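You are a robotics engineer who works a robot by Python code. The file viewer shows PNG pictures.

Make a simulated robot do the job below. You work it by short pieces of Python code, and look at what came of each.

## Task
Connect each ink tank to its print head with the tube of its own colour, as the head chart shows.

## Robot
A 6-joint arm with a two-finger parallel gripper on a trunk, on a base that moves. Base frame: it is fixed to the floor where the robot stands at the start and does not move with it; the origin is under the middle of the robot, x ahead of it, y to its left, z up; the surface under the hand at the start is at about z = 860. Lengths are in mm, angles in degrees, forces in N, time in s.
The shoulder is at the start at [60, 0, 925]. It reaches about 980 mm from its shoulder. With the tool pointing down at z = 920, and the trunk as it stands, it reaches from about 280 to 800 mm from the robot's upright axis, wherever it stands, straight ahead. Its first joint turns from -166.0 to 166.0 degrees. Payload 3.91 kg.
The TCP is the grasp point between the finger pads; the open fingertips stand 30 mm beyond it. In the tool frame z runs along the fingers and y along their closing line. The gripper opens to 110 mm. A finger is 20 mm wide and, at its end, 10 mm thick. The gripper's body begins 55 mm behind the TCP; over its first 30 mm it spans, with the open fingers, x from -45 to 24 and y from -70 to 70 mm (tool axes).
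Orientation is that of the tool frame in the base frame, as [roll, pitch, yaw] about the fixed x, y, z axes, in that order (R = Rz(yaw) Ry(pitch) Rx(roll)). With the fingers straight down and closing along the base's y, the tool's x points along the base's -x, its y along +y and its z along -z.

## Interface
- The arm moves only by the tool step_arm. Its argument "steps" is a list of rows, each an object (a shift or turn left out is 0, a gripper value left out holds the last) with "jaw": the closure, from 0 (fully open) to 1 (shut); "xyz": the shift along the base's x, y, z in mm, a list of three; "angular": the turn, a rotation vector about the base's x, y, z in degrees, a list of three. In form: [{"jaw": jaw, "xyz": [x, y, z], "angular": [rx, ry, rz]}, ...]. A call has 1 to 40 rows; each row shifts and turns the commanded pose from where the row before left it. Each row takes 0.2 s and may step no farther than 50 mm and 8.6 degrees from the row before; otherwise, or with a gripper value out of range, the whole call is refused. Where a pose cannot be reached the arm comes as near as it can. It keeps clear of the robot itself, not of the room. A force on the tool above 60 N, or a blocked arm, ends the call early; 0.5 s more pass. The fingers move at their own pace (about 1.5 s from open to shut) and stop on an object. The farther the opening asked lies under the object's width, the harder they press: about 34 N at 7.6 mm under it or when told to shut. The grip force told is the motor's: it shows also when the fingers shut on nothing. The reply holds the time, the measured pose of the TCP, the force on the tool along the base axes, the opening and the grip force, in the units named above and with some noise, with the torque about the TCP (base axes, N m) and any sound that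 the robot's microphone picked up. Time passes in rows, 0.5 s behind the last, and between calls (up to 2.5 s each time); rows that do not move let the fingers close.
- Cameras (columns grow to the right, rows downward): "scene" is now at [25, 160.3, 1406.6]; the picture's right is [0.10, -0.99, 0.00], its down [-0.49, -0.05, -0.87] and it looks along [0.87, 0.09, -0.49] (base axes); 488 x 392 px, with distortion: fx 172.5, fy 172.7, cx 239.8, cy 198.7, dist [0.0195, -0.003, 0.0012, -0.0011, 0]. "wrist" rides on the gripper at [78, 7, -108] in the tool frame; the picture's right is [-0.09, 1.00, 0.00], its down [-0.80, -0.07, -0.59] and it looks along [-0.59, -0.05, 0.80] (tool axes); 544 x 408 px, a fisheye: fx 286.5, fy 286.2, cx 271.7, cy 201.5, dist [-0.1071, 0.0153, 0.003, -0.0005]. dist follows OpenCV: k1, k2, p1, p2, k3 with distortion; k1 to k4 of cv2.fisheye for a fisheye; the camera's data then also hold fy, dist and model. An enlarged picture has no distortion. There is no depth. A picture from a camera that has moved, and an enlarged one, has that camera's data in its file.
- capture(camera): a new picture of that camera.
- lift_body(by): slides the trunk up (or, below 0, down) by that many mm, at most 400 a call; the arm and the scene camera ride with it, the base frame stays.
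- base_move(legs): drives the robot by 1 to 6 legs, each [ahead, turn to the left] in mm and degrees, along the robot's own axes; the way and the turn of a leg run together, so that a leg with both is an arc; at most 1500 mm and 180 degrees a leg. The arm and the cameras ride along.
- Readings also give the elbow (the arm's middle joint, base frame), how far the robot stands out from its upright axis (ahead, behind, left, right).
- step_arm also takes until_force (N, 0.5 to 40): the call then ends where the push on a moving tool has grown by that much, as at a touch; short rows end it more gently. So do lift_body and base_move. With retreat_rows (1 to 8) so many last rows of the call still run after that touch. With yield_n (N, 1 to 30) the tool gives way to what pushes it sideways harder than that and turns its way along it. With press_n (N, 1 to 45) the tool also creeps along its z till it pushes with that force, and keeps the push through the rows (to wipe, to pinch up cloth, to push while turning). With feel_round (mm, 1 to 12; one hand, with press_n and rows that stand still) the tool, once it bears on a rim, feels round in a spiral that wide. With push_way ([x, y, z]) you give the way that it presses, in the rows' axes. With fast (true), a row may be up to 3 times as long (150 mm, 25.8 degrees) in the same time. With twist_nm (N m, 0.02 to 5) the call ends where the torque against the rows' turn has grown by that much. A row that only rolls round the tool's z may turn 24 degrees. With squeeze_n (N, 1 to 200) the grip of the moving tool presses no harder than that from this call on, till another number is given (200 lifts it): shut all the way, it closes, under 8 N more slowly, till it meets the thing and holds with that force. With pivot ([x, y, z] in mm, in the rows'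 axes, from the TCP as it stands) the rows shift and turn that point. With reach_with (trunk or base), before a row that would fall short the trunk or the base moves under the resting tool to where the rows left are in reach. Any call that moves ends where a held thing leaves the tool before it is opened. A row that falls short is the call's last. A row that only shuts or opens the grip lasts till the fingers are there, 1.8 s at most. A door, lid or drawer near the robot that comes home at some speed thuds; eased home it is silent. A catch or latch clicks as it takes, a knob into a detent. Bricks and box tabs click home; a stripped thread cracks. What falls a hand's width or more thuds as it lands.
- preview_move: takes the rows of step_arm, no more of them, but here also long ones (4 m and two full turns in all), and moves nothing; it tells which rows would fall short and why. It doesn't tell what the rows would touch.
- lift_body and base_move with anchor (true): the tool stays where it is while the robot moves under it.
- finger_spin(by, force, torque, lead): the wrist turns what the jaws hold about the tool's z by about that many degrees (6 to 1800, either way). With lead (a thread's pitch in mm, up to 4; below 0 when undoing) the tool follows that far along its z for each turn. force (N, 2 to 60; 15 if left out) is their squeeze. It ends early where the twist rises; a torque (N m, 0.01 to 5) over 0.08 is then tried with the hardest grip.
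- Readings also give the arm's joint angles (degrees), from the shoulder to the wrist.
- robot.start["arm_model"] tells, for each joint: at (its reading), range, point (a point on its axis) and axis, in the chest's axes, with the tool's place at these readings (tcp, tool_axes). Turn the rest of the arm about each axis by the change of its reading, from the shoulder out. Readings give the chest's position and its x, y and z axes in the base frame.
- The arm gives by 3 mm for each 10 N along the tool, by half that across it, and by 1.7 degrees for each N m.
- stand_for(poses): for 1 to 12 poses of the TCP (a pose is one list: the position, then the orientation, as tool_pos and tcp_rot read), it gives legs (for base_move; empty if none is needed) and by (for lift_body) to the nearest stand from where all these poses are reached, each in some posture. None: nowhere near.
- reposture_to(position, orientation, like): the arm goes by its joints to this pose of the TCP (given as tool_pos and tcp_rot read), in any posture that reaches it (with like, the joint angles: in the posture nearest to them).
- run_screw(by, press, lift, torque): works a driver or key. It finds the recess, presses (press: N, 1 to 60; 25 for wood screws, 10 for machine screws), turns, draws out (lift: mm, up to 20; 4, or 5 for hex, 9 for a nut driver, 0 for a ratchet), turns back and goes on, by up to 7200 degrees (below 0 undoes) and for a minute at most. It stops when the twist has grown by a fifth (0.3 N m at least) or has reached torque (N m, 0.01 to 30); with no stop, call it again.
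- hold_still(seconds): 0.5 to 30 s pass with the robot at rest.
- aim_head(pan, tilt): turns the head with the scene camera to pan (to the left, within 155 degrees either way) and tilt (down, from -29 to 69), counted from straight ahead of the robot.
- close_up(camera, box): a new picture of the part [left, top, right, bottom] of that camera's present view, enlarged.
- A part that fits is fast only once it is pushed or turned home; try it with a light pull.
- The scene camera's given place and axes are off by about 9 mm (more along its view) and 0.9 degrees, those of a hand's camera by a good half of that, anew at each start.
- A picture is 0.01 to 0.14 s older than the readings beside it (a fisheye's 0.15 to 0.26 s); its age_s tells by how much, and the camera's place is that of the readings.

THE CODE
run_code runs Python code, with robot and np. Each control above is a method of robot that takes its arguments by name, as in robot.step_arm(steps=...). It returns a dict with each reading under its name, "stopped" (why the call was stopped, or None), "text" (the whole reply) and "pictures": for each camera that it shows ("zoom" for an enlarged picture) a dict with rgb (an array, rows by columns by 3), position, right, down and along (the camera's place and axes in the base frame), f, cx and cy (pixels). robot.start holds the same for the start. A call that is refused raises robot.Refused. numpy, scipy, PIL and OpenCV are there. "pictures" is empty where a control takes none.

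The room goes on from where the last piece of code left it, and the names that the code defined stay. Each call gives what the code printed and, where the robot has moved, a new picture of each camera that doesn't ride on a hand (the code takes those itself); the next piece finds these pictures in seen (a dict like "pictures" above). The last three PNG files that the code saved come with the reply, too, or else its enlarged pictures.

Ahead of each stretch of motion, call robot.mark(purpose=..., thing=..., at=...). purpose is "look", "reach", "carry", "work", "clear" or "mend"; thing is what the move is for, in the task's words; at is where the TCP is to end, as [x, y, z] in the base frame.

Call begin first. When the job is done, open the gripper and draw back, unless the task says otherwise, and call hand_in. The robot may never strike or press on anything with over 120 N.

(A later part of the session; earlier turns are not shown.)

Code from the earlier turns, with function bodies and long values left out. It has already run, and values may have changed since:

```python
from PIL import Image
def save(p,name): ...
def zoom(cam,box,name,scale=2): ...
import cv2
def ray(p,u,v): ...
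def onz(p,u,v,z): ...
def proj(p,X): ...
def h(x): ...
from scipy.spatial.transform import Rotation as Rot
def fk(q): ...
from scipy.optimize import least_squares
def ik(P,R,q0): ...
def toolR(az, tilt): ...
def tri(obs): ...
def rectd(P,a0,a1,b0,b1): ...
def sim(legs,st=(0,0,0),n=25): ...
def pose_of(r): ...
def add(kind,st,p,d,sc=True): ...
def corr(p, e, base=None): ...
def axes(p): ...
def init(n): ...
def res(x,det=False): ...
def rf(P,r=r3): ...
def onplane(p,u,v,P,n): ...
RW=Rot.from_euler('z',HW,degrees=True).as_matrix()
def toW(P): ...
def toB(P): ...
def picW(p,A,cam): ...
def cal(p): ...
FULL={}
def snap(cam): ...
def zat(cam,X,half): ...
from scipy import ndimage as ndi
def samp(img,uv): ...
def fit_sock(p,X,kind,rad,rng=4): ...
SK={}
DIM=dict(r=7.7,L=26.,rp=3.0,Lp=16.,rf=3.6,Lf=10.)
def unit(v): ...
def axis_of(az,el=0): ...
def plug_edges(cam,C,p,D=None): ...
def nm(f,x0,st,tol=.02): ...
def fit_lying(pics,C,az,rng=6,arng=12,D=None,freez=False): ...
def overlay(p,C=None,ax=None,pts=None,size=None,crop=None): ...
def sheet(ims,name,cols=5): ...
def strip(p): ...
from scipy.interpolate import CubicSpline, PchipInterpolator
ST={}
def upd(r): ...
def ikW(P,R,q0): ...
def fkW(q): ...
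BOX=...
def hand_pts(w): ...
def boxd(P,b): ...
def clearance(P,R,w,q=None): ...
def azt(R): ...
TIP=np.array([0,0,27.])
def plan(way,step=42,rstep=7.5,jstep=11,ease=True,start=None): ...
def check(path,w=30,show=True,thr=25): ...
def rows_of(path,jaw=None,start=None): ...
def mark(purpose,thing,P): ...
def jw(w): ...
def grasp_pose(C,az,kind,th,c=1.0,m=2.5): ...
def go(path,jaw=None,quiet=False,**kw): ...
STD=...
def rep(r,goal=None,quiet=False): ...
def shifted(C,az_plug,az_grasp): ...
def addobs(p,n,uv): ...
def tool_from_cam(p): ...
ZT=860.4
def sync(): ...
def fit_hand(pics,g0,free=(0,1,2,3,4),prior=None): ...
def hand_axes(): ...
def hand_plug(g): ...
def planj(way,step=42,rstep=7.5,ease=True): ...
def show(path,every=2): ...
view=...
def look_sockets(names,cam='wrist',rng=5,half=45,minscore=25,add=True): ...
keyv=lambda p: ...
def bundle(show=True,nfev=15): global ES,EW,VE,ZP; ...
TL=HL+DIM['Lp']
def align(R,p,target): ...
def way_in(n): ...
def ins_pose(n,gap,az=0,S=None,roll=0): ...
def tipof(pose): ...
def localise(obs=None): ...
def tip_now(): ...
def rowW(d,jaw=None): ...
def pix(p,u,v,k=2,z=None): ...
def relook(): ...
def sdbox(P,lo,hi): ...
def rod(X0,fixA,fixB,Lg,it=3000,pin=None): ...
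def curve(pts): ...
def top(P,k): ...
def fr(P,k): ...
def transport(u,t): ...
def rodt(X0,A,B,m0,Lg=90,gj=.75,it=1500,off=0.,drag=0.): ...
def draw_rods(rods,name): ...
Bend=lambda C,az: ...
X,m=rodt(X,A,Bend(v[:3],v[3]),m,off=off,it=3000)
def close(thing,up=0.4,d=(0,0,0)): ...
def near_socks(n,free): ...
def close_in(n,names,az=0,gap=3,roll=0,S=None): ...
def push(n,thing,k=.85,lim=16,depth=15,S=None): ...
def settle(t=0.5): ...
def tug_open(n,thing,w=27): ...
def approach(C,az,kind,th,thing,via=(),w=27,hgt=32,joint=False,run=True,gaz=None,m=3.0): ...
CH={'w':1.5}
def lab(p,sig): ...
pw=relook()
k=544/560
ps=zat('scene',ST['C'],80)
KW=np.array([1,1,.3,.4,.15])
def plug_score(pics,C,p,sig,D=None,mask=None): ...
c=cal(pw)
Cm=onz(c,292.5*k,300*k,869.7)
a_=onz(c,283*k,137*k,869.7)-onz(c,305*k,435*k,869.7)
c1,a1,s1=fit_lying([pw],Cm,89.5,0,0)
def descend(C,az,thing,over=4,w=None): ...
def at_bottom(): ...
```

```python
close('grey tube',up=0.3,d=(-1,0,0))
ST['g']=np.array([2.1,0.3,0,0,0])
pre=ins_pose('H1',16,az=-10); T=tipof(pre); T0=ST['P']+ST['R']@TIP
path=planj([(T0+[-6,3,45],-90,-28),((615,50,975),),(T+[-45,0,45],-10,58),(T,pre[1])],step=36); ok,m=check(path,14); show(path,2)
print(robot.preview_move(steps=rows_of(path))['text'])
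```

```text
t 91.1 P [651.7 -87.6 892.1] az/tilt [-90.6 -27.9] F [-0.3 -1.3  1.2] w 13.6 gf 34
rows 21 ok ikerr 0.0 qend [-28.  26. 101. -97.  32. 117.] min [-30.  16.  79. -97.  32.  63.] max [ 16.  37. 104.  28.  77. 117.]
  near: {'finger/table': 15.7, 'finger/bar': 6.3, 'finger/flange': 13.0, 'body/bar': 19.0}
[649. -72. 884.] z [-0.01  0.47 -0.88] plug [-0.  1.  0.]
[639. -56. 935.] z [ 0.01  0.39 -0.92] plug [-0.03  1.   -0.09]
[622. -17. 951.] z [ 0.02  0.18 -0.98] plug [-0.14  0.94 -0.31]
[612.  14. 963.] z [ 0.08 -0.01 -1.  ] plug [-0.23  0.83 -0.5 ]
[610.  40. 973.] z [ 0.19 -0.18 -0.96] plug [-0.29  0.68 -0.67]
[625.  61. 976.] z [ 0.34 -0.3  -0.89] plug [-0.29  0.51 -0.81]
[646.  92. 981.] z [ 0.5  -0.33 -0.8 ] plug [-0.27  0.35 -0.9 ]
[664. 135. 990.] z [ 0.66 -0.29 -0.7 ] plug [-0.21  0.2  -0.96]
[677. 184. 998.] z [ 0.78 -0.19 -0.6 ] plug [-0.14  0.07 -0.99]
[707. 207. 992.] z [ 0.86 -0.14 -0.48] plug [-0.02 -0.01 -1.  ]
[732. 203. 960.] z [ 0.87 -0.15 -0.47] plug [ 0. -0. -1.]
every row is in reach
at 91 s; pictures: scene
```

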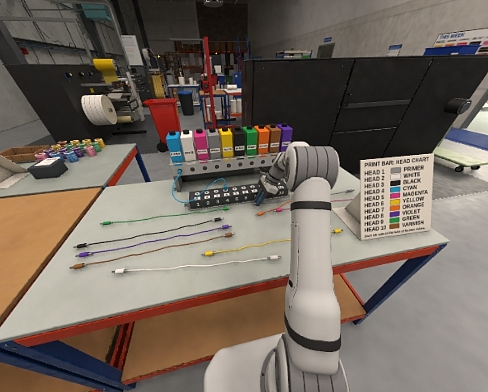

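```python
FREE=[n for n in SK if n not in('H4','T1')]
def vis_socks(n,k=7):
    c=cal(FULL['wrist']); out=[]
    for m in FREE:
        l=ST['R'].T@(SK[m]-ST['P']); o=np.array([77.,11,-105]); d=l-o
        t=(-55-o[2])/d[2] if d[2]>0 else -1
        if d[2]<=0 or (o[0]+t*d[0]<27 and abs(o[1]+t*d[1])<75): continue   # behind the gripper's body
        S=o+np.linspace(.2,1,60)[:,None]*d
        if ((abs(S[:,0])<17)&(S[:,2]<38)&(S[:,2]>-55)&(abs(S[:,1])<ST['w']/2+24)).any(): continue
        u,v=proj(c,SK[m])[0]
        if 25<u<519 and 12<v<396 and np.hypot(u-272,v-201)<255: out.append(m)
    out.sort(key=lambda m:np.linalg.norm(SK[m]-SK[n])); a=[m for m in out if m[0]==n[0]][:k-2]
    return a+[m for m in out if m[0]!=n[0]][:k-len(a)]
def measure(n,fit=True,prior=None,extra=()):
    look_sockets(list(dict.fromkeys(vis_socks(n)+list(extra))),half=30,rng=4)
    Ct=ST['P']+ST['R']@[0,0,27]; pw=zat('wrist',Ct+way_in(n)*10,42)
    if fit:
        g,s,(Cw,pw_)=fit_hand([pw],ST['g'],prior=prior or [1.5,.6,.5,2,2]); print('g',g,round(s,2)); ST['g']=g
    C,p=hand_plug(ST['g']); overlay(pw,ST['P']+ST['R']@C,ST['R']@p,pts=[SK[n]],size=560).save('a.png')
    localise(); e=tip_now()-SK[n]; print('tip - socket',e); return e
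if ok and 12<ST['w']<15:
    mark('carry','grey (primer) tube',ins_pose('H1',-15,az=-10)[0]); r=go(path+[path[-1]]); settle()
    e=measure('H1',extra=['H1']); Image.fromarray(FULL['wrist']['rgb']).resize((816,612),Image.LANCZOS).save('b.png')
```

```text
t 95.7 P [707.1 207.8 973.9] az/tilt [-9.7 61.8] F [ 0.1  0.1 -0.7] w 13.5 gf 34 err [-1.3  1.   0.8] 0.4deg
H1 [1.  0.3 0. ] 68 11.49  | H2 [1.2 0.1 0. ] 69 11.52  | H3 [ 1.5 -0.3  0. ] 80 11.56  | H5 [ 1.8 -1.2  0. ] 75 11.58  | H6 [ 2.  -1.9  0. ] 78 11.58  | T5 [ 0.   1.2 -0.2] 40 11.37  | T6 [ 0.   1.3 -0.1] 31 11.36  | 
g [ 2.33  0.25 -0.14 -0.19  0.47] 2.63
localised by [-0.93 -0.41 -0.16] [-0.13  0.    0.09]
tip - socket [-1.75  1.79 16.21]
at 96 s; pictures: scene, a.png, b.png
```

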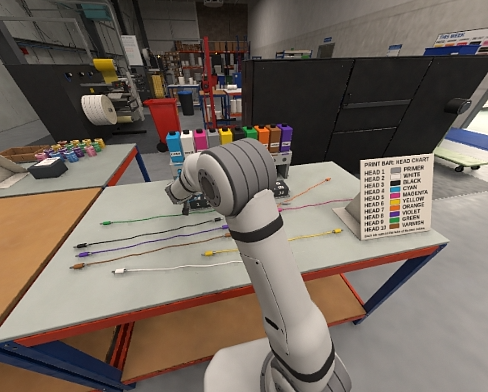

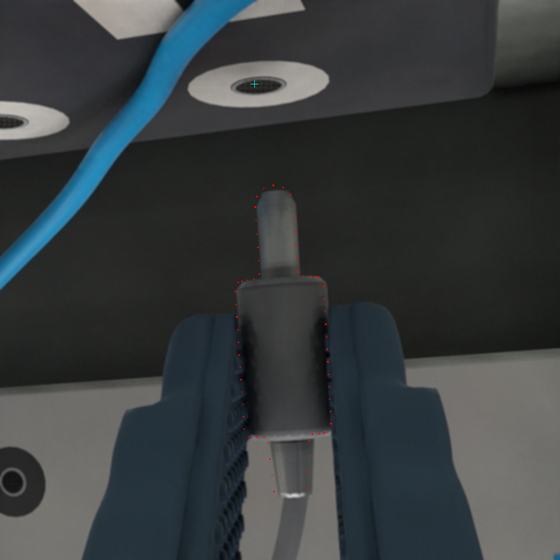

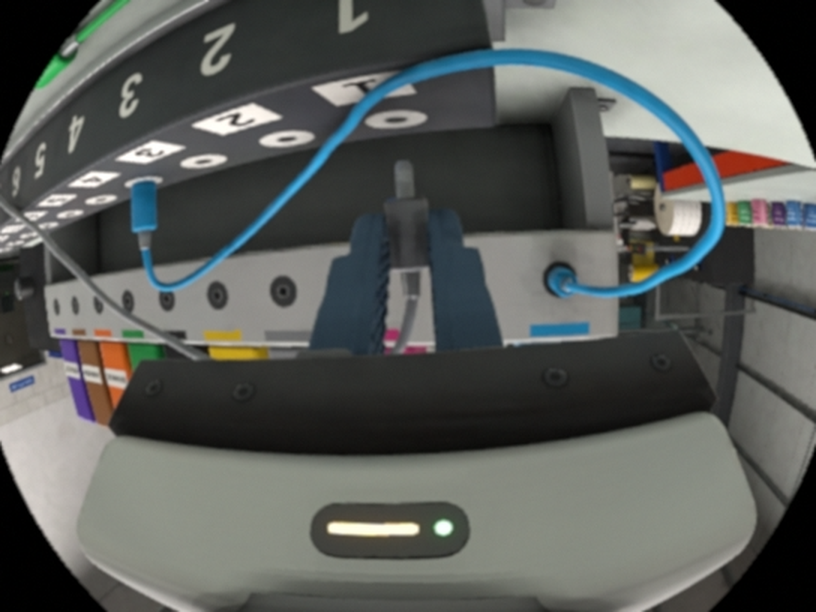

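```python
def close_in(n,gap=3,k=.8,extra=()):
    d=way_in(n); e=SK[n]-tip_now(); g_=e@d; lat=(e-g_*d)*k
    C,p=hand_plug(ST['g']); R=align(ST['R'],p,d); tipl=C+p*TL; P=ST['P']+ST['R']@tipl-R@tipl
    go([(P+lat+d*(g_-gap)*.6,R)]+[(P+lat+d*(g_-gap),R)]*2,quiet=True); settle(); return measure(n,fit=False,extra=extra)
def lat(n,e): d=way_in(n); return np.linalg.norm(e-(e@d)*d)
e=close_in('H1',extra=['H1'])
if lat('H1',e)<1.8: r=push('H1','grey (primer) tube into head 1',k=.7,lim=15)
```

```text
H1 [-1.2  1.5  0. ] 52 11.28  | H2 [-1.2  2.3  0. ] 70 11.28  | H3 [-1.1  3.1  0. ] 75 11.29  | H5 [-0.5  4.2  0. ] 73 11.29  | H6 [-0.5  4.8  0. ] 77 11.26  | T5 [ 0.   2.5 -1.1] 40 11.32  | T6 [ 0.   3.  -1.1] 34 11.31  | 
localised by [-1.61 -0.87  0.53] [-0.11 -0.06  0.03]
tip - socket [0.68 0.19 1.05]
t 100.0 P [707.3 205.8 942.4] az/tilt [-9.7 62.6] F [ 2.   1.7 11.2] w 13.5 gf 34 err [-1.3 -1.2  6.5] 0.8deg {'heard': 'snap'}
F [ 2.   1.7 11.2] heard snap 
tip - socket [ -0.09   0.48 -13.88]
at 100 s; pictures: scene, a.png
```

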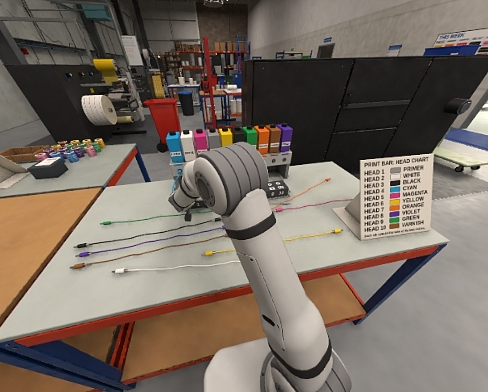

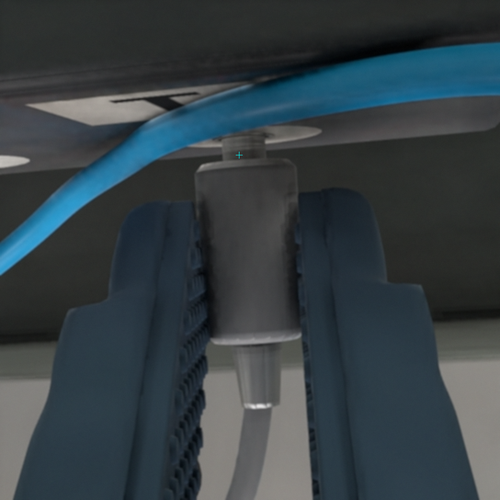

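```python
def tug_open(n,thing,w=27):
    d=way_in(n); f=max(0,-ST['F']@d); k=1.85 if n[0]=='H' else 3.3; back=(f+3.5)/k
    mark('work',thing,ST['P']); r=robot.step_arm(steps=[rowW(-d*back),{},{},{}]); upd(r); Fm=RW.T@r['mean force']; sync()
    print('pull %.1f N'%(Fm@d),'heard',r.get('heard'),'tip - socket',tip_now()-SK[n])
    if (tip_now()-SK[n])@d<12.5: print('CAME OUT'); return False
    mark('clear',thing,ST['P']+[-50,0,40]); r=robot.step_arm(steps=[rowW(d*1.2,jaw=jw(w)),{'jaw':jw(w)}]); upd(r); sync()
    Ct=ST['P']+ST['R']@[0,0,27]; overlay(zat('wrist',Ct,40),pts=[SK[n]],size=400).save('c.png')
    if n in FREE: FREE.remove(n)
    return True
def push(n,thing,k=.7,lim=16,depth=15,S=None):
    d=way_in(n); e=(SK[n] if S is None else S)-tip_now(); gap=e@d; e=(e-gap*d)*k
    P,R=ST['P'].copy(),ST['R'].copy(); total=gap+depth+(8.5 if n[0]=='H' else 7)
    path=[(P+e+d*x,R) for x in np.r_[0.5,np.linspace(2.5,total,int(total/2.4))]]
    mark('work',thing,P+e+d*(gap+depth)); r=go(path,until_force=lim,quiet=True); print('F',np.round(ST['F'],1),'heard',r.get('heard'),(r['stopped'] or '')[:20]); sync(); print('tip - socket',tip_now()-SK[n])
    return r
def rep(r,goal=None,quiet=False):
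    ex={k:v for k,v in r.items() if k not in STD and not k.startswith('stopped in')}
    s='t %.1f P %s az/tilt %s F %s w %.1f gf %.0f'%(r['time'],np.round(ST['P'],1),np.round(azt(ST['R']),1),np.round(ST['F'],1),ST['w'],r['gripper_force'])
    if goal is not None: s+=' err %s'%(np.round(ST['P']-goal[0],1))
    if r['stopped']: s+=' STOPPED: '+str(r['stopped'])[:90]
    if ex: s+=' '+str(ex)
    if not quiet or r['stopped'] or ex: print(s)
if tug_open('H1','grey (primer) tube',w=25):
    T0=ST['P']+ST['R']@TIP
    p1=planj([(T0+[-16,3,8],-10,62),(T0+[-70,8,45],-14,56),((590,-40,1020),-62,30)],step=40); ok,m=check(p1,25); show(p1,3)
    if ok:
        r=go(p1+[p1[-1]]); settle(); snap('scene')
        v1=view([160,120,340,265],'a.png'); Image.fromarray(FULL['wrist']['rgb']).resize((816,612),Image.LANCZOS).save('b.png')
```

```text
pull 2.2 N heard None tip - socket [ -0.52   0.2  -14.11]
rows 12 ok ikerr 0.0 qend [ -9.  12.  98. -32.  63.  83.] min [ -33.   12.   98. -102.   34.   83.] max [ -9.  27. 107. -32.  63. 125.]
  near: {'finger/bar': 10.8}
[675. 213. 971.] z [ 0.83 -0.18 -0.52] plug [-0.06  0.01 -1.  ]
[635. 141. 994.] z [ 0.65 -0.33 -0.68] plug [-0.22  0.14 -0.97]
[ 612.   33. 1011.] z [ 0.41 -0.44 -0.8 ] plug [-0.27  0.32 -0.91]
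[ 590.  -40. 1020.] z [ 0.23 -0.44 -0.87] plug [-0.25  0.47 -0.85]
t 104.7 P [ 583.1  -29.6 1041.7] az/tilt [-61.9  29.7] F [ 0.3 -0.1  0. ] w 24.5 gf 0 err [-0.6 -1.6 -1.7]
at 105 s; pictures: scene, c.png, a.png, b.png
```

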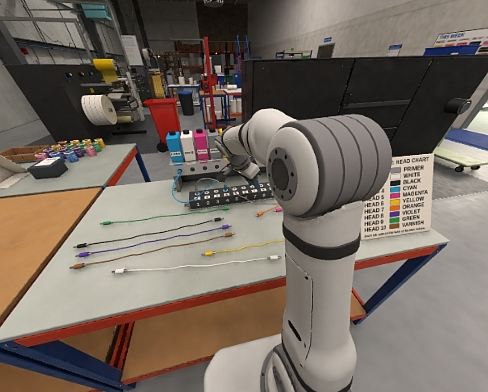

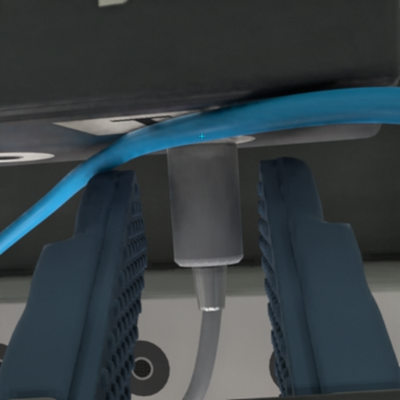

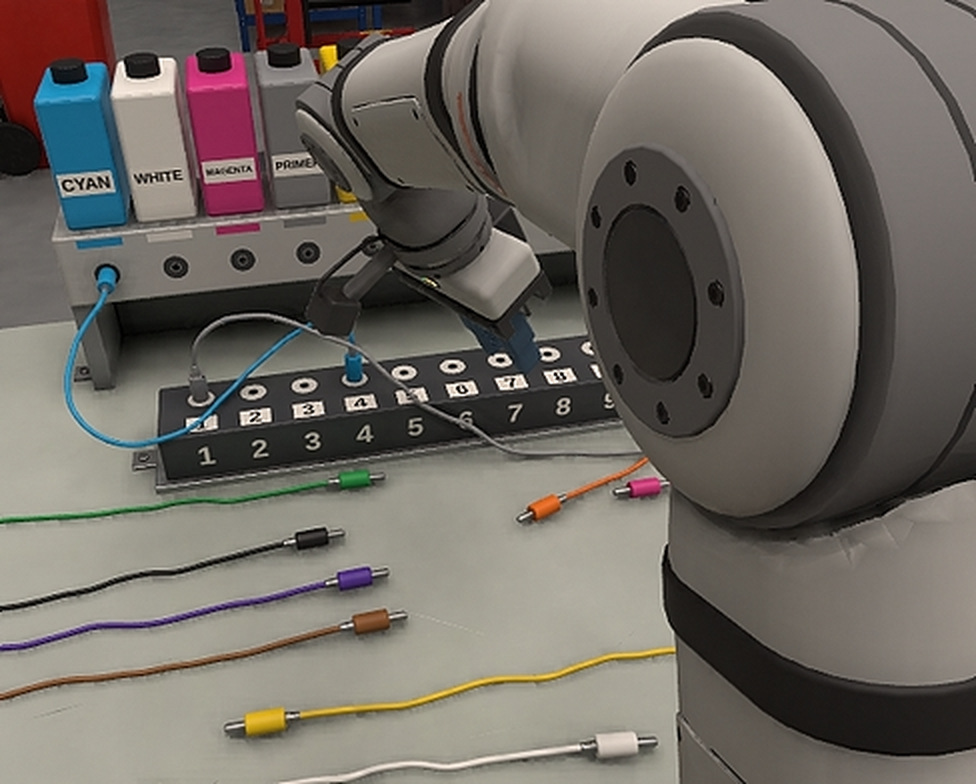

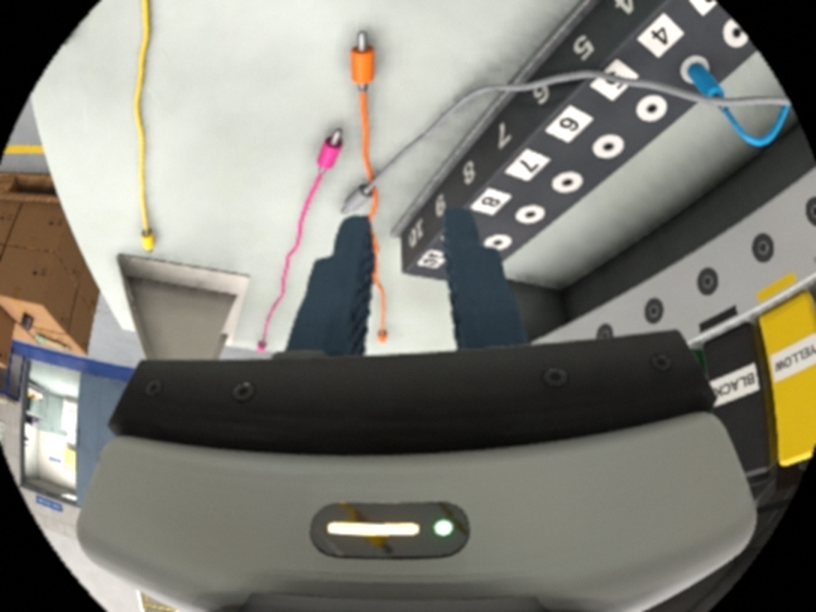

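```python
sync(); FW=FULL['wrist']
C=pix(FW,356,199,1.5); print(C); pw=zat('wrist',C,50)
c,a,s=fit_lying([pw],C,-103,4,12); print(c,a,s)
overlay(pw,c,axis_of(a),size=800).save('a.png')
for uv in [(364,110),(368,160),(374,190),(373,210),(376,250),(382,300)]: print(pix(FW,*uv,1.5,z=ZT+2.3),end=' ')
```

```text
[ 618.16 -209.39  867.75]
[ 621.37 -202.1   867.75] -103.76147234412069 3.4734003153191986
[ 590.69 -111.84  862.7 ] [ 612.38 -162.58  862.7 ] [ 630.74 -197.94  862.7 ] [ 640.34 -226.47  862.7 ] [ 668.43 -293.92  862.7 ] [ 721.07 -413.55  862.7 ]
at 105 s; pictures: a.png
```

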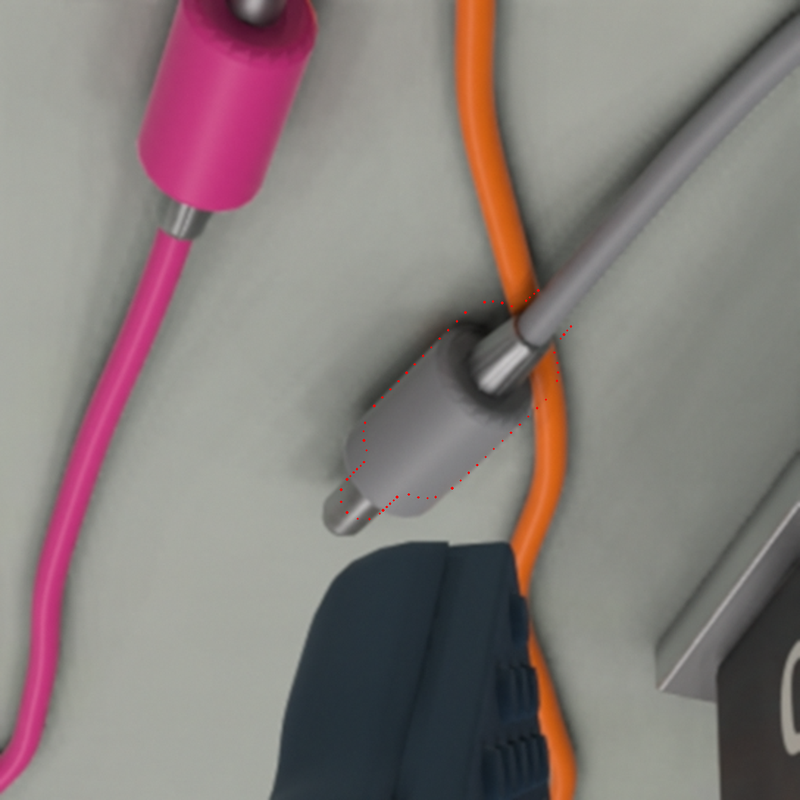

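```python
c,a,s=fit_lying([pw],[618.8,-208.5,867.75],-104,0,0); print(c,a,s)
C=np.array([618.8,-208.5,867.75])
pw=approach(C+18*axis_of(-104),-104,'down',36,'grey (primer) tube',w=21,gaz=-99,m=3,run=False,hgt=28)
G=grasp_pose(shifted(C,-104,-99)+19*axis_of(-104),-99,'down',36,m=3)
path=plan([(G[0]+[0,0,28],G[1],G[2])]); ok,m=check(path,21)
if ok:
    mark('reach','grey (primer) tube',G[0]-19*axis_of(-104)-toolR(*G[1:])@TIP); go(path+[path[-1]],jaw=jw(21)); settle()
    ST['C'],ST['az']=C,-104; pw=relook()
    fp=[G[0]+toolR(*G[1:])@[10,sy,3] for sy in(-21,-11,11,21)]
    overlay(pw,ST['C'],axis_of(ST['az']),pts=fp,size=700).save('a.png')
```

```text
[ 619.99 -207.34  867.75] -103.56800718081094 3.493226578723954
rows 7 ok ikerr 0.0 qend [  8.  32.  89. -40.  65. 110.] min [ -7.  12.  89. -40.  62.  85.] max [  8.  32.  99. -33.  65. 110.]
  near: {}
  at grasp {'finger/table': 1.0, 'body/bar': 6.9, 'camera/bar': 12.1}
rows 8 ok ikerr 0.0 qend [  8.  32.  89. -40.  65. 110.] min [ -7.  12.  89. -40.  61.  84.] max [  8.  32.  99. -32.  65. 110.]
  near: {}
t 107.3 P [ 621.2 -212.6  921.7] az/tilt [-98.6  36.4] F [-0.1 -0.2 -0.3] w 21.4 gf 0 err [ 4.2 -1.2  2.2]
plug [ 622.14 -207.55  867.75] -104.2 moved [3.34 0.95 0.  ] score 3.34
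at 108 s; pictures: scene, a.png
```

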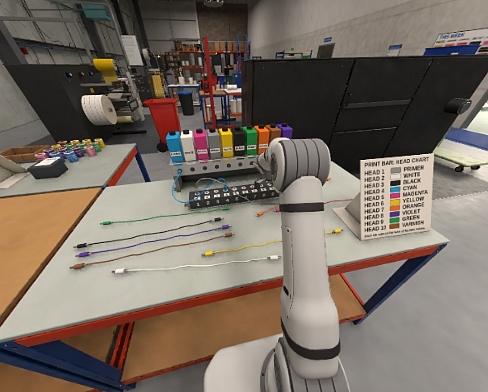

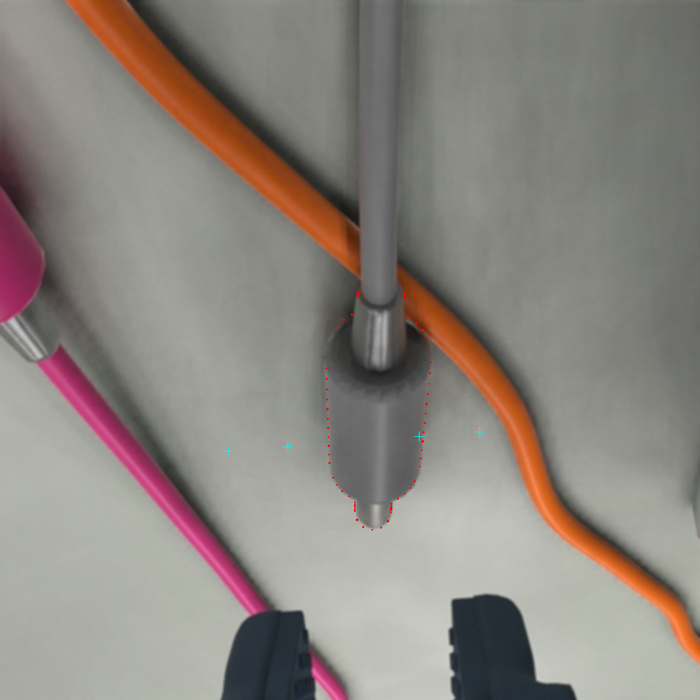

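```python
C,az=ST['C'].copy(),ST['az']; ST['daz']=3; p=axis_of(az); nrm=axis_of(az+90)
r=descend(C+25*p-0.7*nrm,az,'grey (primer) tube',w=20)
gaz=az+3; G=grasp_pose(shifted(C,az,gaz),gaz,'down',36,c=0,m=3.5); PG=G[0]-toolR(*G[1:])@TIP
d=PG-ST['P']; d[2]=0.5
r=robot.step_arm(steps=[rowW(d*f) for f in(.2,.3,.3,.2)]+[{}]); upd(r); rep(r); settle(); print(ST['P']-PG)
g0=at_bottom()
```

```text
['a touch in row 3; it went on from row 10'] [ 0.7 -0.2 -0.9]
lowest corner 861.3 pos err [ 0.12 -1.85  0.9 ]
t 111.9 P [ 625.7 -191.   892.5] az/tilt [-101.6   35.9] F [-0.6 -0.3  1.4] w 20.4 gf 0
[-0.2   0.82  2.98]
plug in hand: along -0.2 up 0.7 y -3.0 az -106.3 score 2.81
at 112 s; pictures: scene, a.png
```

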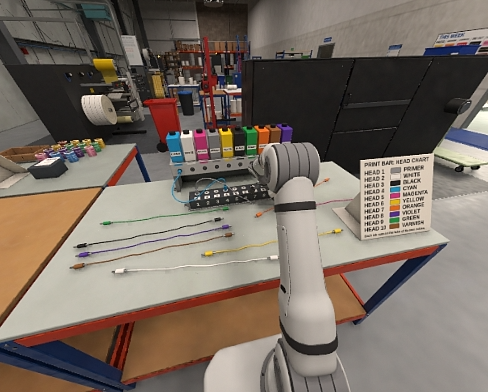

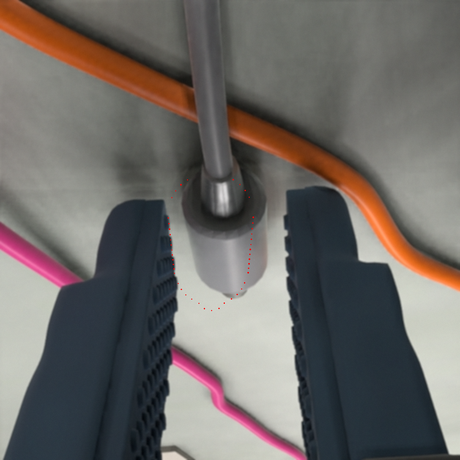

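```python
r=robot.step_arm(steps=[rowW([0,0,-1.2]) for i in range(5)]+[rowW([0,0,1.2])],until_force=2.5,retreat_rows=1); upd(r); rep(r); settle()
zt=min((ST['P']+ST['R']@[sx,0,30])[2] for sx in(-10,10)); print(zt)
pw=zat('wrist',ST['C'],40); p,n=hand_axes(); C0_,_=hand_plug(np.zeros(5)); best=[]
for da in(-4,-2,0,2,4):
    C=np.r_[ST['C'][:2],zt-.4+7.35]+da*axis_of(-104); pc=[(pw,cal(pw))]
    x,s=nm(lambda x:-plug_score(pc,C+[x[0],x[1],0],axis_of(-104+x[2]),1.5),[0,0,0],[.7,.7,1.5]); c=C+[x[0],x[1],0]; d=ST['R'].T@(c-ST['P'])-C0_; best.append((s,c,-104+x[2],d@p,d@n,d[1]))
for b in best: print(np.round(b[0],2),b[1],np.round(b[2:],1))
s,c,a=max(best,key=lambda t:t[0])[:3]; overlay(pw,c,axis_of(a),size=560).save('a.png')
```

```text
t 114.1 P [ 624.5 -190.9  893.6] az/tilt [-101.4   35.9] F [0.5 0.2 0.6] w 20.4 gf 0 {'a touch in row 3; it went on from row 6': ''}
863.4643870926578
2.29 [ 624.43 -202.36  870.41] [-104.9   -2.8    0.6    1. ]
2.11 [ 623.61 -205.33  870.41] [-103.8    0.3    0.6    0.7]
2.12 [ 623.39 -206.37  870.41] [-106.2    1.4    0.6    0.7]
1.91 [ 621.74 -209.02  870.41] [-104.1    4.3    0.6   -0.4]
1.96 [ 622.24 -211.03  870.41] [-104.6    6.2    0.7    0.5]
at 115 s; pictures: scene, a.png
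```

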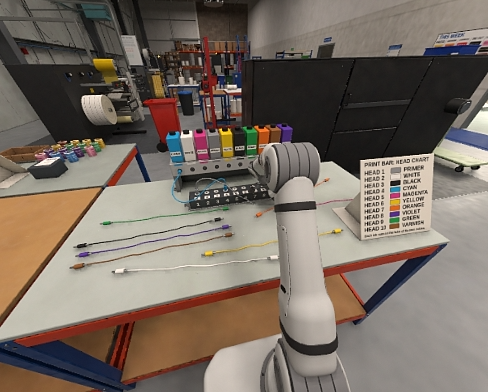

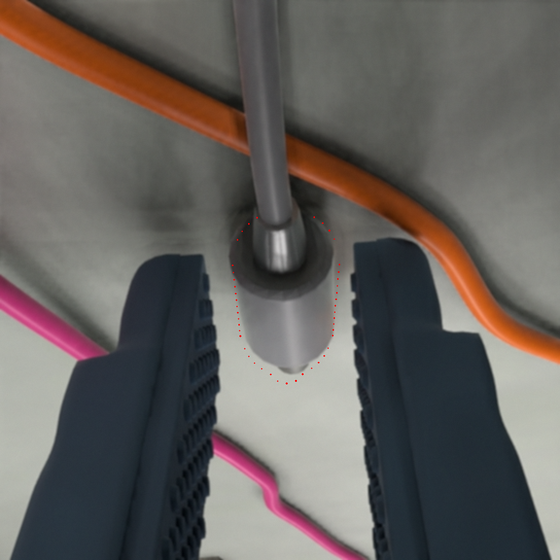

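```python
snap('scene'); Cc=ST['P']+ST['R']@[86,8,-119]; print(Cc,{k:round(float(v),1) for k,v in clearance(ST['P'],ST['R'],20.4).items() if v<25})
ps=zat('scene',Cc,90); overlay(ps,pts=[Cc]).save('a.png')
pw2=zat('wrist',ST['P']+ST['R']@[10,14,30],16); overlay(pw2,size=500).save('b.png')
```

```text
[661.35 -54.91 940.02] {'finger/table': 3.0, 'finger/bar': 21.8, 'body/bar': 9.3, 'camera/bar': 7.1}
at 115 s; pictures: a.png, b.png
```

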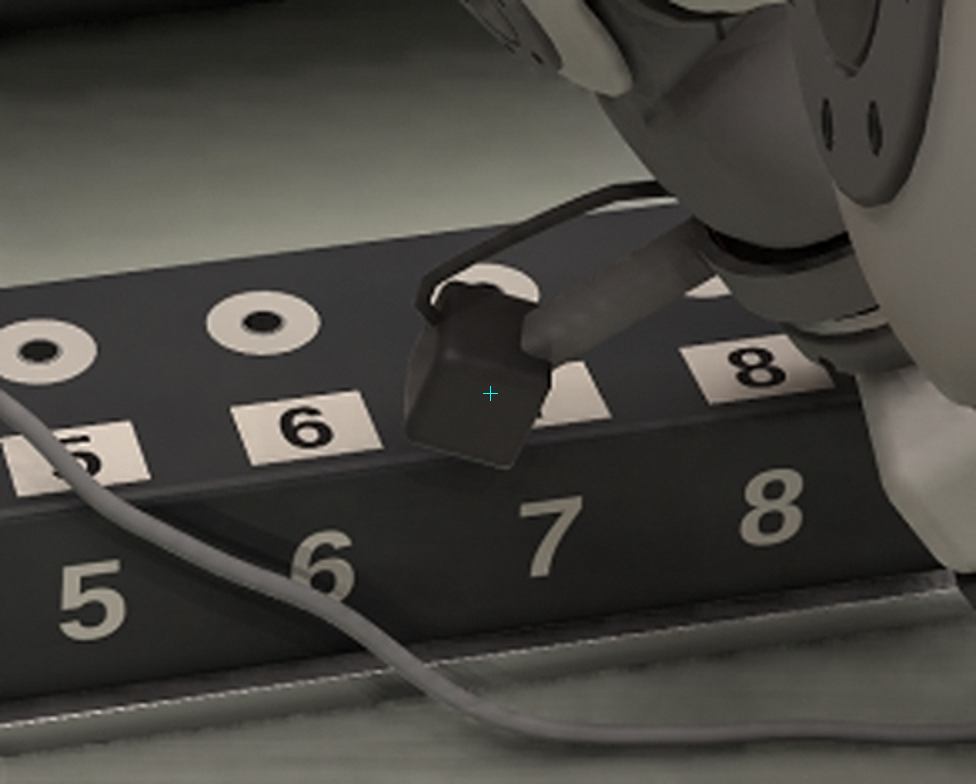

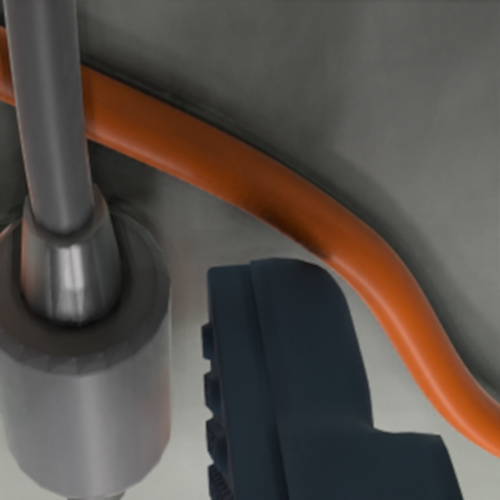

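```python
p=axis_of(-104); nrm=axis_of(-14)
r=robot.step_arm(steps=[rowW(1.5*p-.5*nrm,jaw=jw(17)),{}]+[rowW([0,0,-1.2]) for i in range(6)]+[rowW([0,0,1.0])],until_force=2.5,retreat_rows=1); upd(r); rep(r); settle()
zt=min((ST['P']+ST['R']@[sx,0,30])[2] for sx in(-10,10)); print(zt)
pw=zat('wrist',ST['C'],40); overlay(pw,ST['C'],axis_of(ST['az']),size=500).save('a.png')
pp,n=hand_axes(); d=ST['R'].T@(ST['C']-ST['P'])-hand_plug(np.zeros(5))[0]; print(d@pp,d@n,d[1])
```

```text
t 117.0 P [ 625.8 -194.4  893.7] az/tilt [-101.4   35.9] F [0.3 0.4 0. ] w 17.4 gf 0 {'a touch in row 7; it went on from row 9': ''}
862.9207494455626
-1.2487651348016446 -1.5133275443925738 0.5128133646790797
at 117 s; pictures: scene, a.png
```

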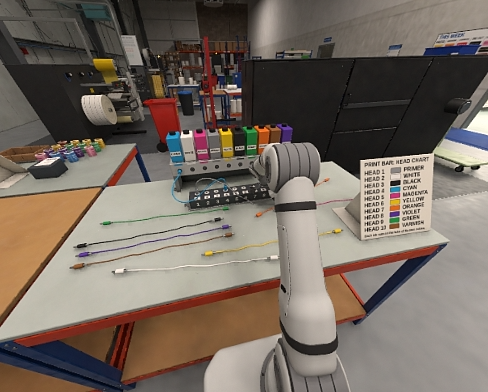

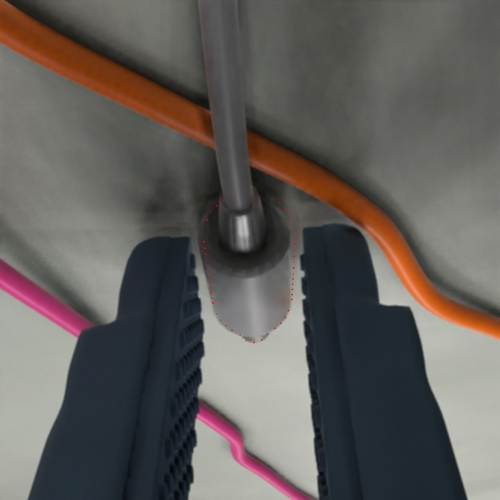

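```python
close('grey tube',up=0.0,d=-2.3*axis_of(-104)); ST['g']=np.array([1.0,-1.5,0,0,0])
Ct=ST['P']+ST['R']@[0,0,27]; overlay(zat('wrist',Ct,35),size=400).save('c.png')
pre=ins_pose('T4',14); T=tipof(pre); T0=ST['P']+ST['R']@TIP
path=plan([(T0+[-4,4,55],-100,36),((620,-60,1045),-45,36),(T+[-70,-15,40],-4,36),(T+[-25,0,3],0,36),(T,pre[1])],step=38); ok,m=check(path,14)
if ok and 12<ST['w']<15:
    mark('carry','grey (primer) tube',ins_pose('T4',-15)[0]); r=go(path+[path[-1]]); settle()
    e=measure('T4',prior=[1.5,1,.5,3,2]); Image.fromarray(FULL['wrist']['rgb']).resize((816,612),Image.LANCZOS).save('b.png')
```

```text
t 118.1 P [ 625.7 -191.2  893.2] az/tilt [-101.4   35.9] F [-0.5 -0.1  0.3] w 13.4 gf 34
rows 19 ok ikerr 0.0 qend [-9. 32. 74. -8. 39. 13.] min [-10.   8.  74. -39.  37.  13.] max [  6.  34. 100.  -8.  71. 113.]
  near: {'finger/table': 17.7, 'body/bar': 23.8, 'camera/bar': 16.7}
t 122.7 P [ 784.    89.4 1011.8] az/tilt [-0.1 36.1] F [-0.3 -0.1  0.9] w 13.4 gf 34 err [-1.6  1.2 -3.1]
T3 [ 0.  -1.2  0.1] 43 11.35  | T6 [ 0.  -0.4  0.3] 48 11.36  | T2 [ 0.  -1.4 -0. ] 44 11.33  | T7 [ 0.  -0.3  0.4] 45 11.35  | T8 [0.  0.  0.5] 50 11.36  | H5 [ 0.7 -1.1  0. ] 75 11.5  | H6 [ 0.7 -1.3  0. ] 81 11.55  | 
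g [ 0.61 -1.41  0.13  1.35 -0.88] 2.65
localised by [-0.74  0.93  0.07] [-0.04  0.04  0.08]
tip - socket [-15.19   2.12  -3.09]
at 123 s; pictures: scene, c.png, a.png, b.png
```

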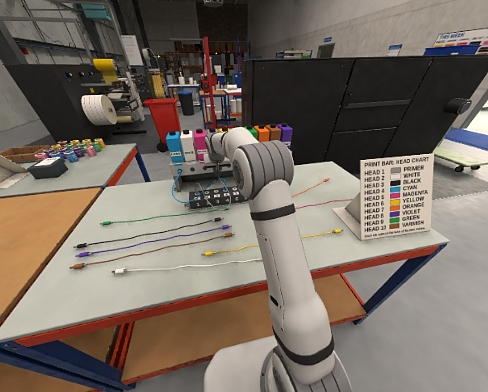

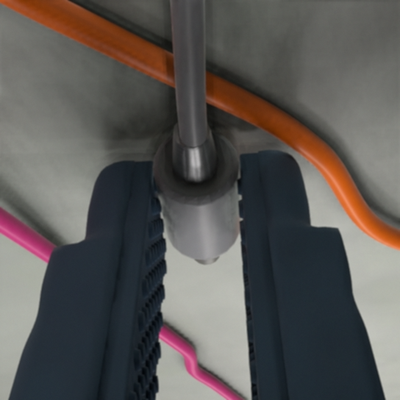

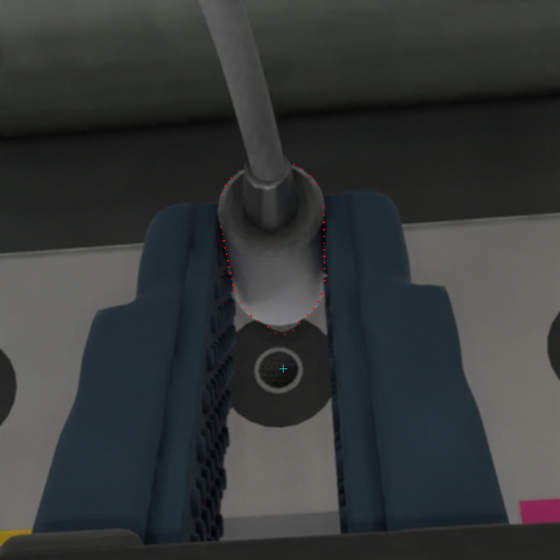

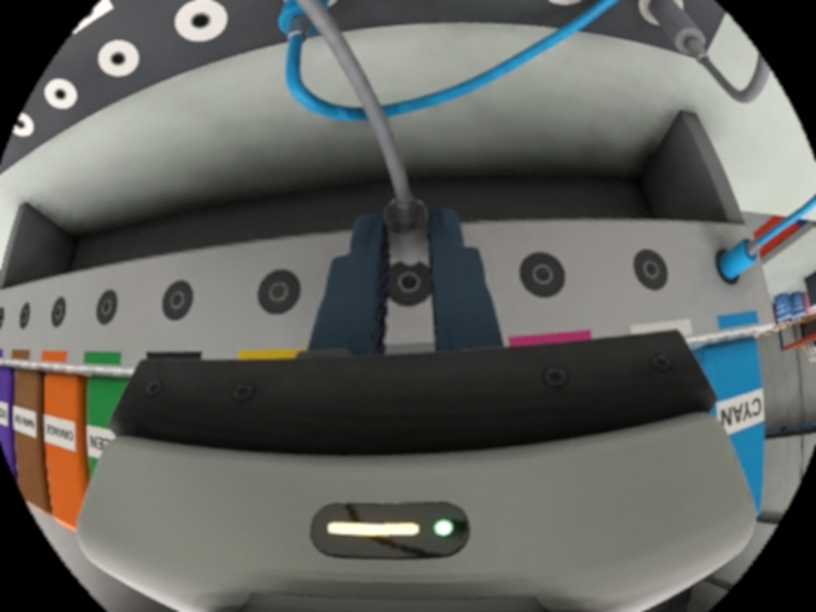

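```python
e=close_in('T4',gap=3.5,k=.85)
if lat('T4',e)<1.8:
    r=push('T4','grey (primer) tube into the primer tank')
    if r.get('heard')=='snap': tug_open('T4','grey (primer) tube')
```

```text
T5 [ 0.   0.3 -0.4] 45 11.35  | T3 [ 0.  -0.2 -0.5] 39 11.34  | T6 [ 0.   0.7 -0.3] 45 11.36  | T2 [ 0.  -0.3 -0.5] 43 11.34  | T7 [ 0.   1.  -0.2] 48 11.35  | 
localised by [-0.66 -0.02  0.67] [-0.03 -0.04  0.04]
tip - socket [-3.57 -1.45  0.67]
t 127.3 P [ 816.1   86.6 1016.5] az/tilt [ 1. 34.] F [-3.   0.1  0.5] w 13.4 gf 34 err [-6.5 -0.7  1.1] STOPPED: stopped in row 11: the force on the tool changed by as much as was asked; the commanded po {'heard': 'snap'}
F [-3.   0.1  0.5] heard snap stopped in row 11: t
tip - socket [15.88  0.91  0.33]
pull -1.2 N heard None tip - socket [15.7  -0.69  0.24]
at 129 s; pictures: scene, a.png, c.png
```

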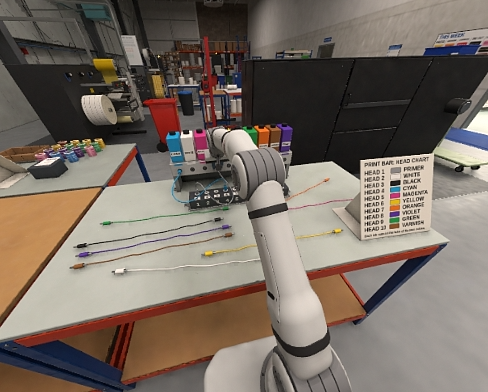

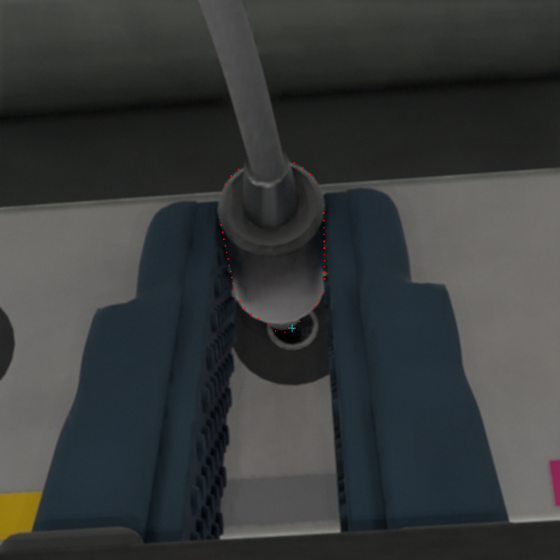

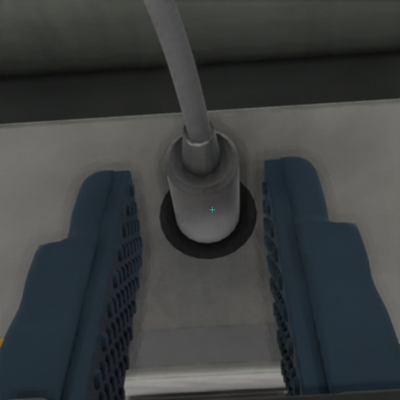

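```python
T0=ST['P']+ST['R']@TIP
p1=plan([(T0+[-14,0,18],0,34),(T0+[-70,-10,75],3,28),((610,40,1090),25,0)],step=42); ok,m=check(p1,27)
if ok:
    mark('clear','grey (primer) tube',p1[-1][0]); r=go(p1+[p1[-1]]); settle(); snap('scene')
    v1=view([140,120,320,265],'a.png'); Image.fromarray(FULL['wrist']['rgb']).resize((816,612),Image.LANCZOS).save('b.png')
```

```text
rows 9 ok ikerr 0.0 qend [ -5.  21.  69.   0.  90. -21.] min [ -9.  21.  65.  -6.  46. -21.] max [-5. 36. 69.  2. 90. 11.]
  near: {'finger/rack': 14.1}
t 131.3 P [ 608.7   42.8 1115.2] az/tilt [24.8 -0.1] F [-0.7 -0.7  0.3] w 26.5 gf 0 err [-1.3  2.8 -1.8]
at 132 s; pictures: scene, a.png, b.png
```

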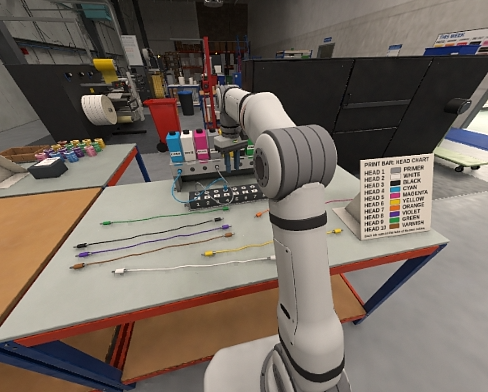

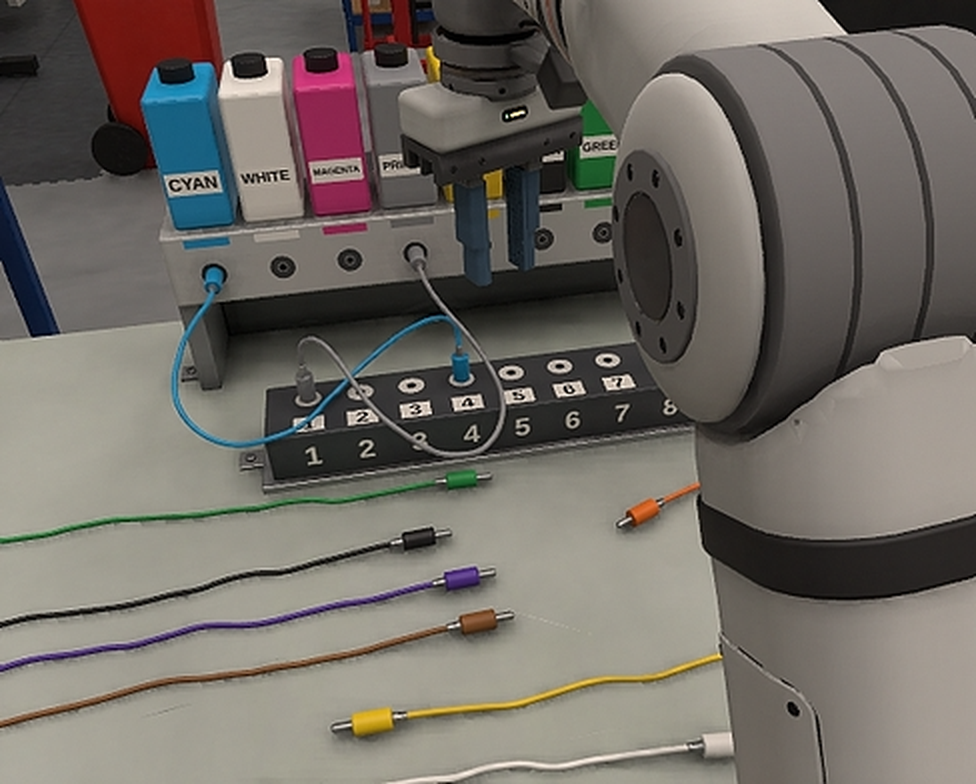

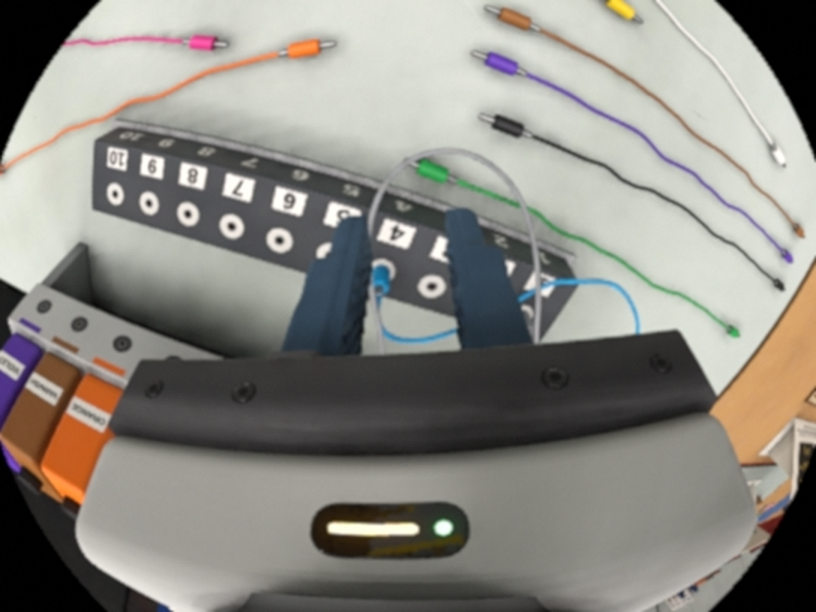

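```python
sync(); snap('scene'); CH['w']=1.5
Xc=SK['H2']+[0,-15,25]
ps=zat('scene',Xc,110); pw=zat('wrist',Xc,110)
def trace(pics,X0,hue,sat=90,fixed=(0,-1)):
    dts=[]
    for p in pics:
        hsv=cv2.cvtColor(p['rgb'],cv2.COLOR_RGB2HSV); m=(abs((hsv[...,0].astype(int)-hue+90)%180-90)<7)&(hsv[...,1]>sat)&(hsv[...,2]>70)
        sd=ndi.distance_transform_edt(~m)-ndi.distance_transform_edt(m); dts.append(sd)
    cs=[cal(p) for p in pics]; n=len(X0); t=np.linspace(0,n-1,4*n)
    def res(x):
        X=X0+x.reshape(-1,3); Y=CubicSpline(np.arange(n),X)(t); out=[]
        for p,c,sd in zip(pics,cs,dts):
            uv=proj(c,Y); mm=np.linalg.norm(Y-c['position'],axis=1)/p['f']; H_,W_=sd.shape; ins=(uv[:,0]>2)&(uv[:,0]<W_-3)&(uv[:,1]>2)&(uv[:,1]<H_-3)
            out.append(np.where(ins,samp(sd,uv)*mm+2.3,0)/1.5)
        d=x.reshape(-1,3)
        return np.r_[np.concatenate(out),np.diff(d,2,axis=0).ravel()/2,d.ravel()/40,d[list(fixed)].ravel()]
    x=least_squares(res,np.zeros(X0.size),loss='cauchy',f_scale=3,diff_step=None,max_nfev=30).x
    return X0+x.reshape(-1,3)
XC=trace([ps,pw],X,99)
Y=CubicSpline(np.arange(25),XC)(np.linspace(0,12,25)); print(np.round(Y[4:]-SK['H2']))
sheet([overlay(ps,pts=Y,size=720),overlay(pw,pts=Y,size=580)],'a.png')
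```

```text
[[ 13. -79.  61.]
 [ 13. -71.  62.]
 [ 12. -62.  61.]
 [ 10. -53.  59.]
 [  7. -44.  56.]
 [  4. -37.  53.]
 [  1. -31.  50.]
 [ -4. -23.  46.]
 [ -9. -14.  42.]
 [-16.  -4.  38.]
 [-23.   5.  33.]
 [-27.  14.  28.]
 [-31.  22.  23.]
 [-34.  28.  19.]
 [-36.  33.  15.]
 [-39.  39.  11.]
 [-42.  46.   7.]
 [-45.  52.   4.]
 [-47.  59.   2.]
 [-49.  67.   1.]
 [-52.  76.  -0.]]
at 132 s; pictures: a.png
```

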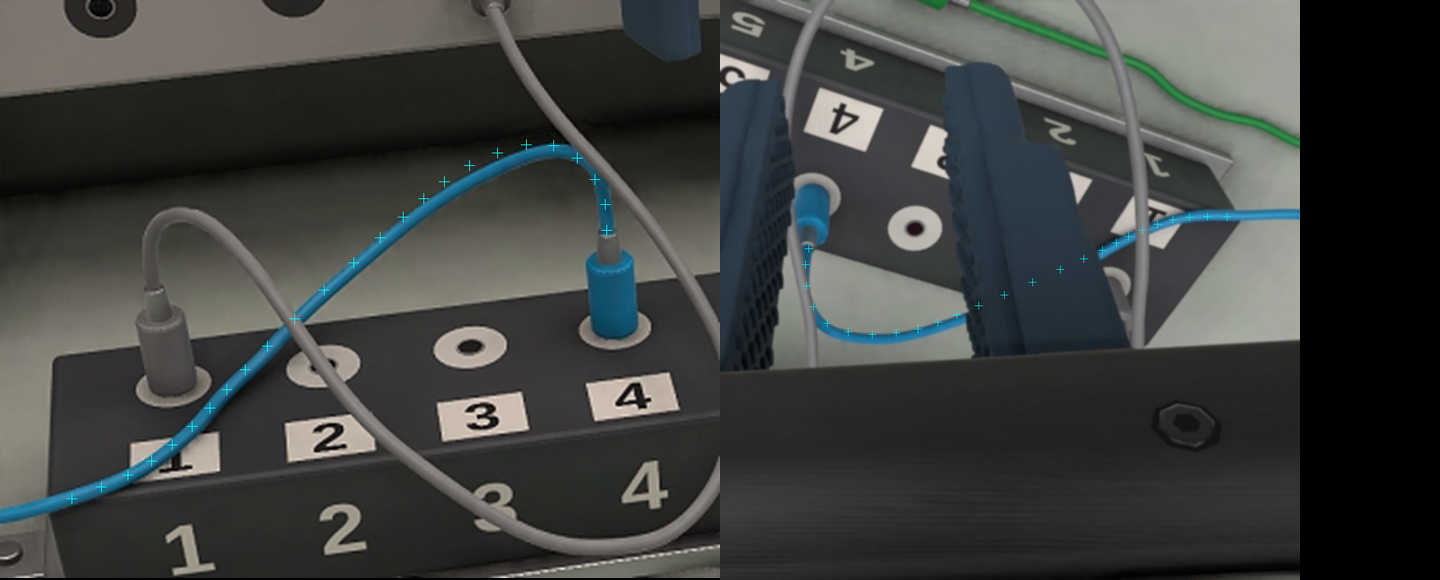

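```python
C=np.array([351.5,-46.5,867.75])
pw=approach(C,-97.3,'up',45,'white tube',via=[((470,0,1020),60,-20)],w=26,m=5)
```

```text
rows 12 ok ikerr 0.0 qend [-22.   4. 136. -41.  71. -37.] min [-22.   2.  71. -41.  71. -49.] max [ -5.  20. 136.  -0.  90. -23.]
  near: {}
  at grasp {'finger/table': 1.0}
t 134.7 P [354.8 -29.1 921.5] az/tilt [ 83.1 -45. ] F [-0.2 -0.5 -0.6] w 26.5 gf 0 err [ 0.7 -2.9 -0.2]
plug [349.8  -46.98 867.75] -97.2 moved [-1.7  -0.48  0.  ] score 3.21
at 135 s; pictures: scene, a.png
```

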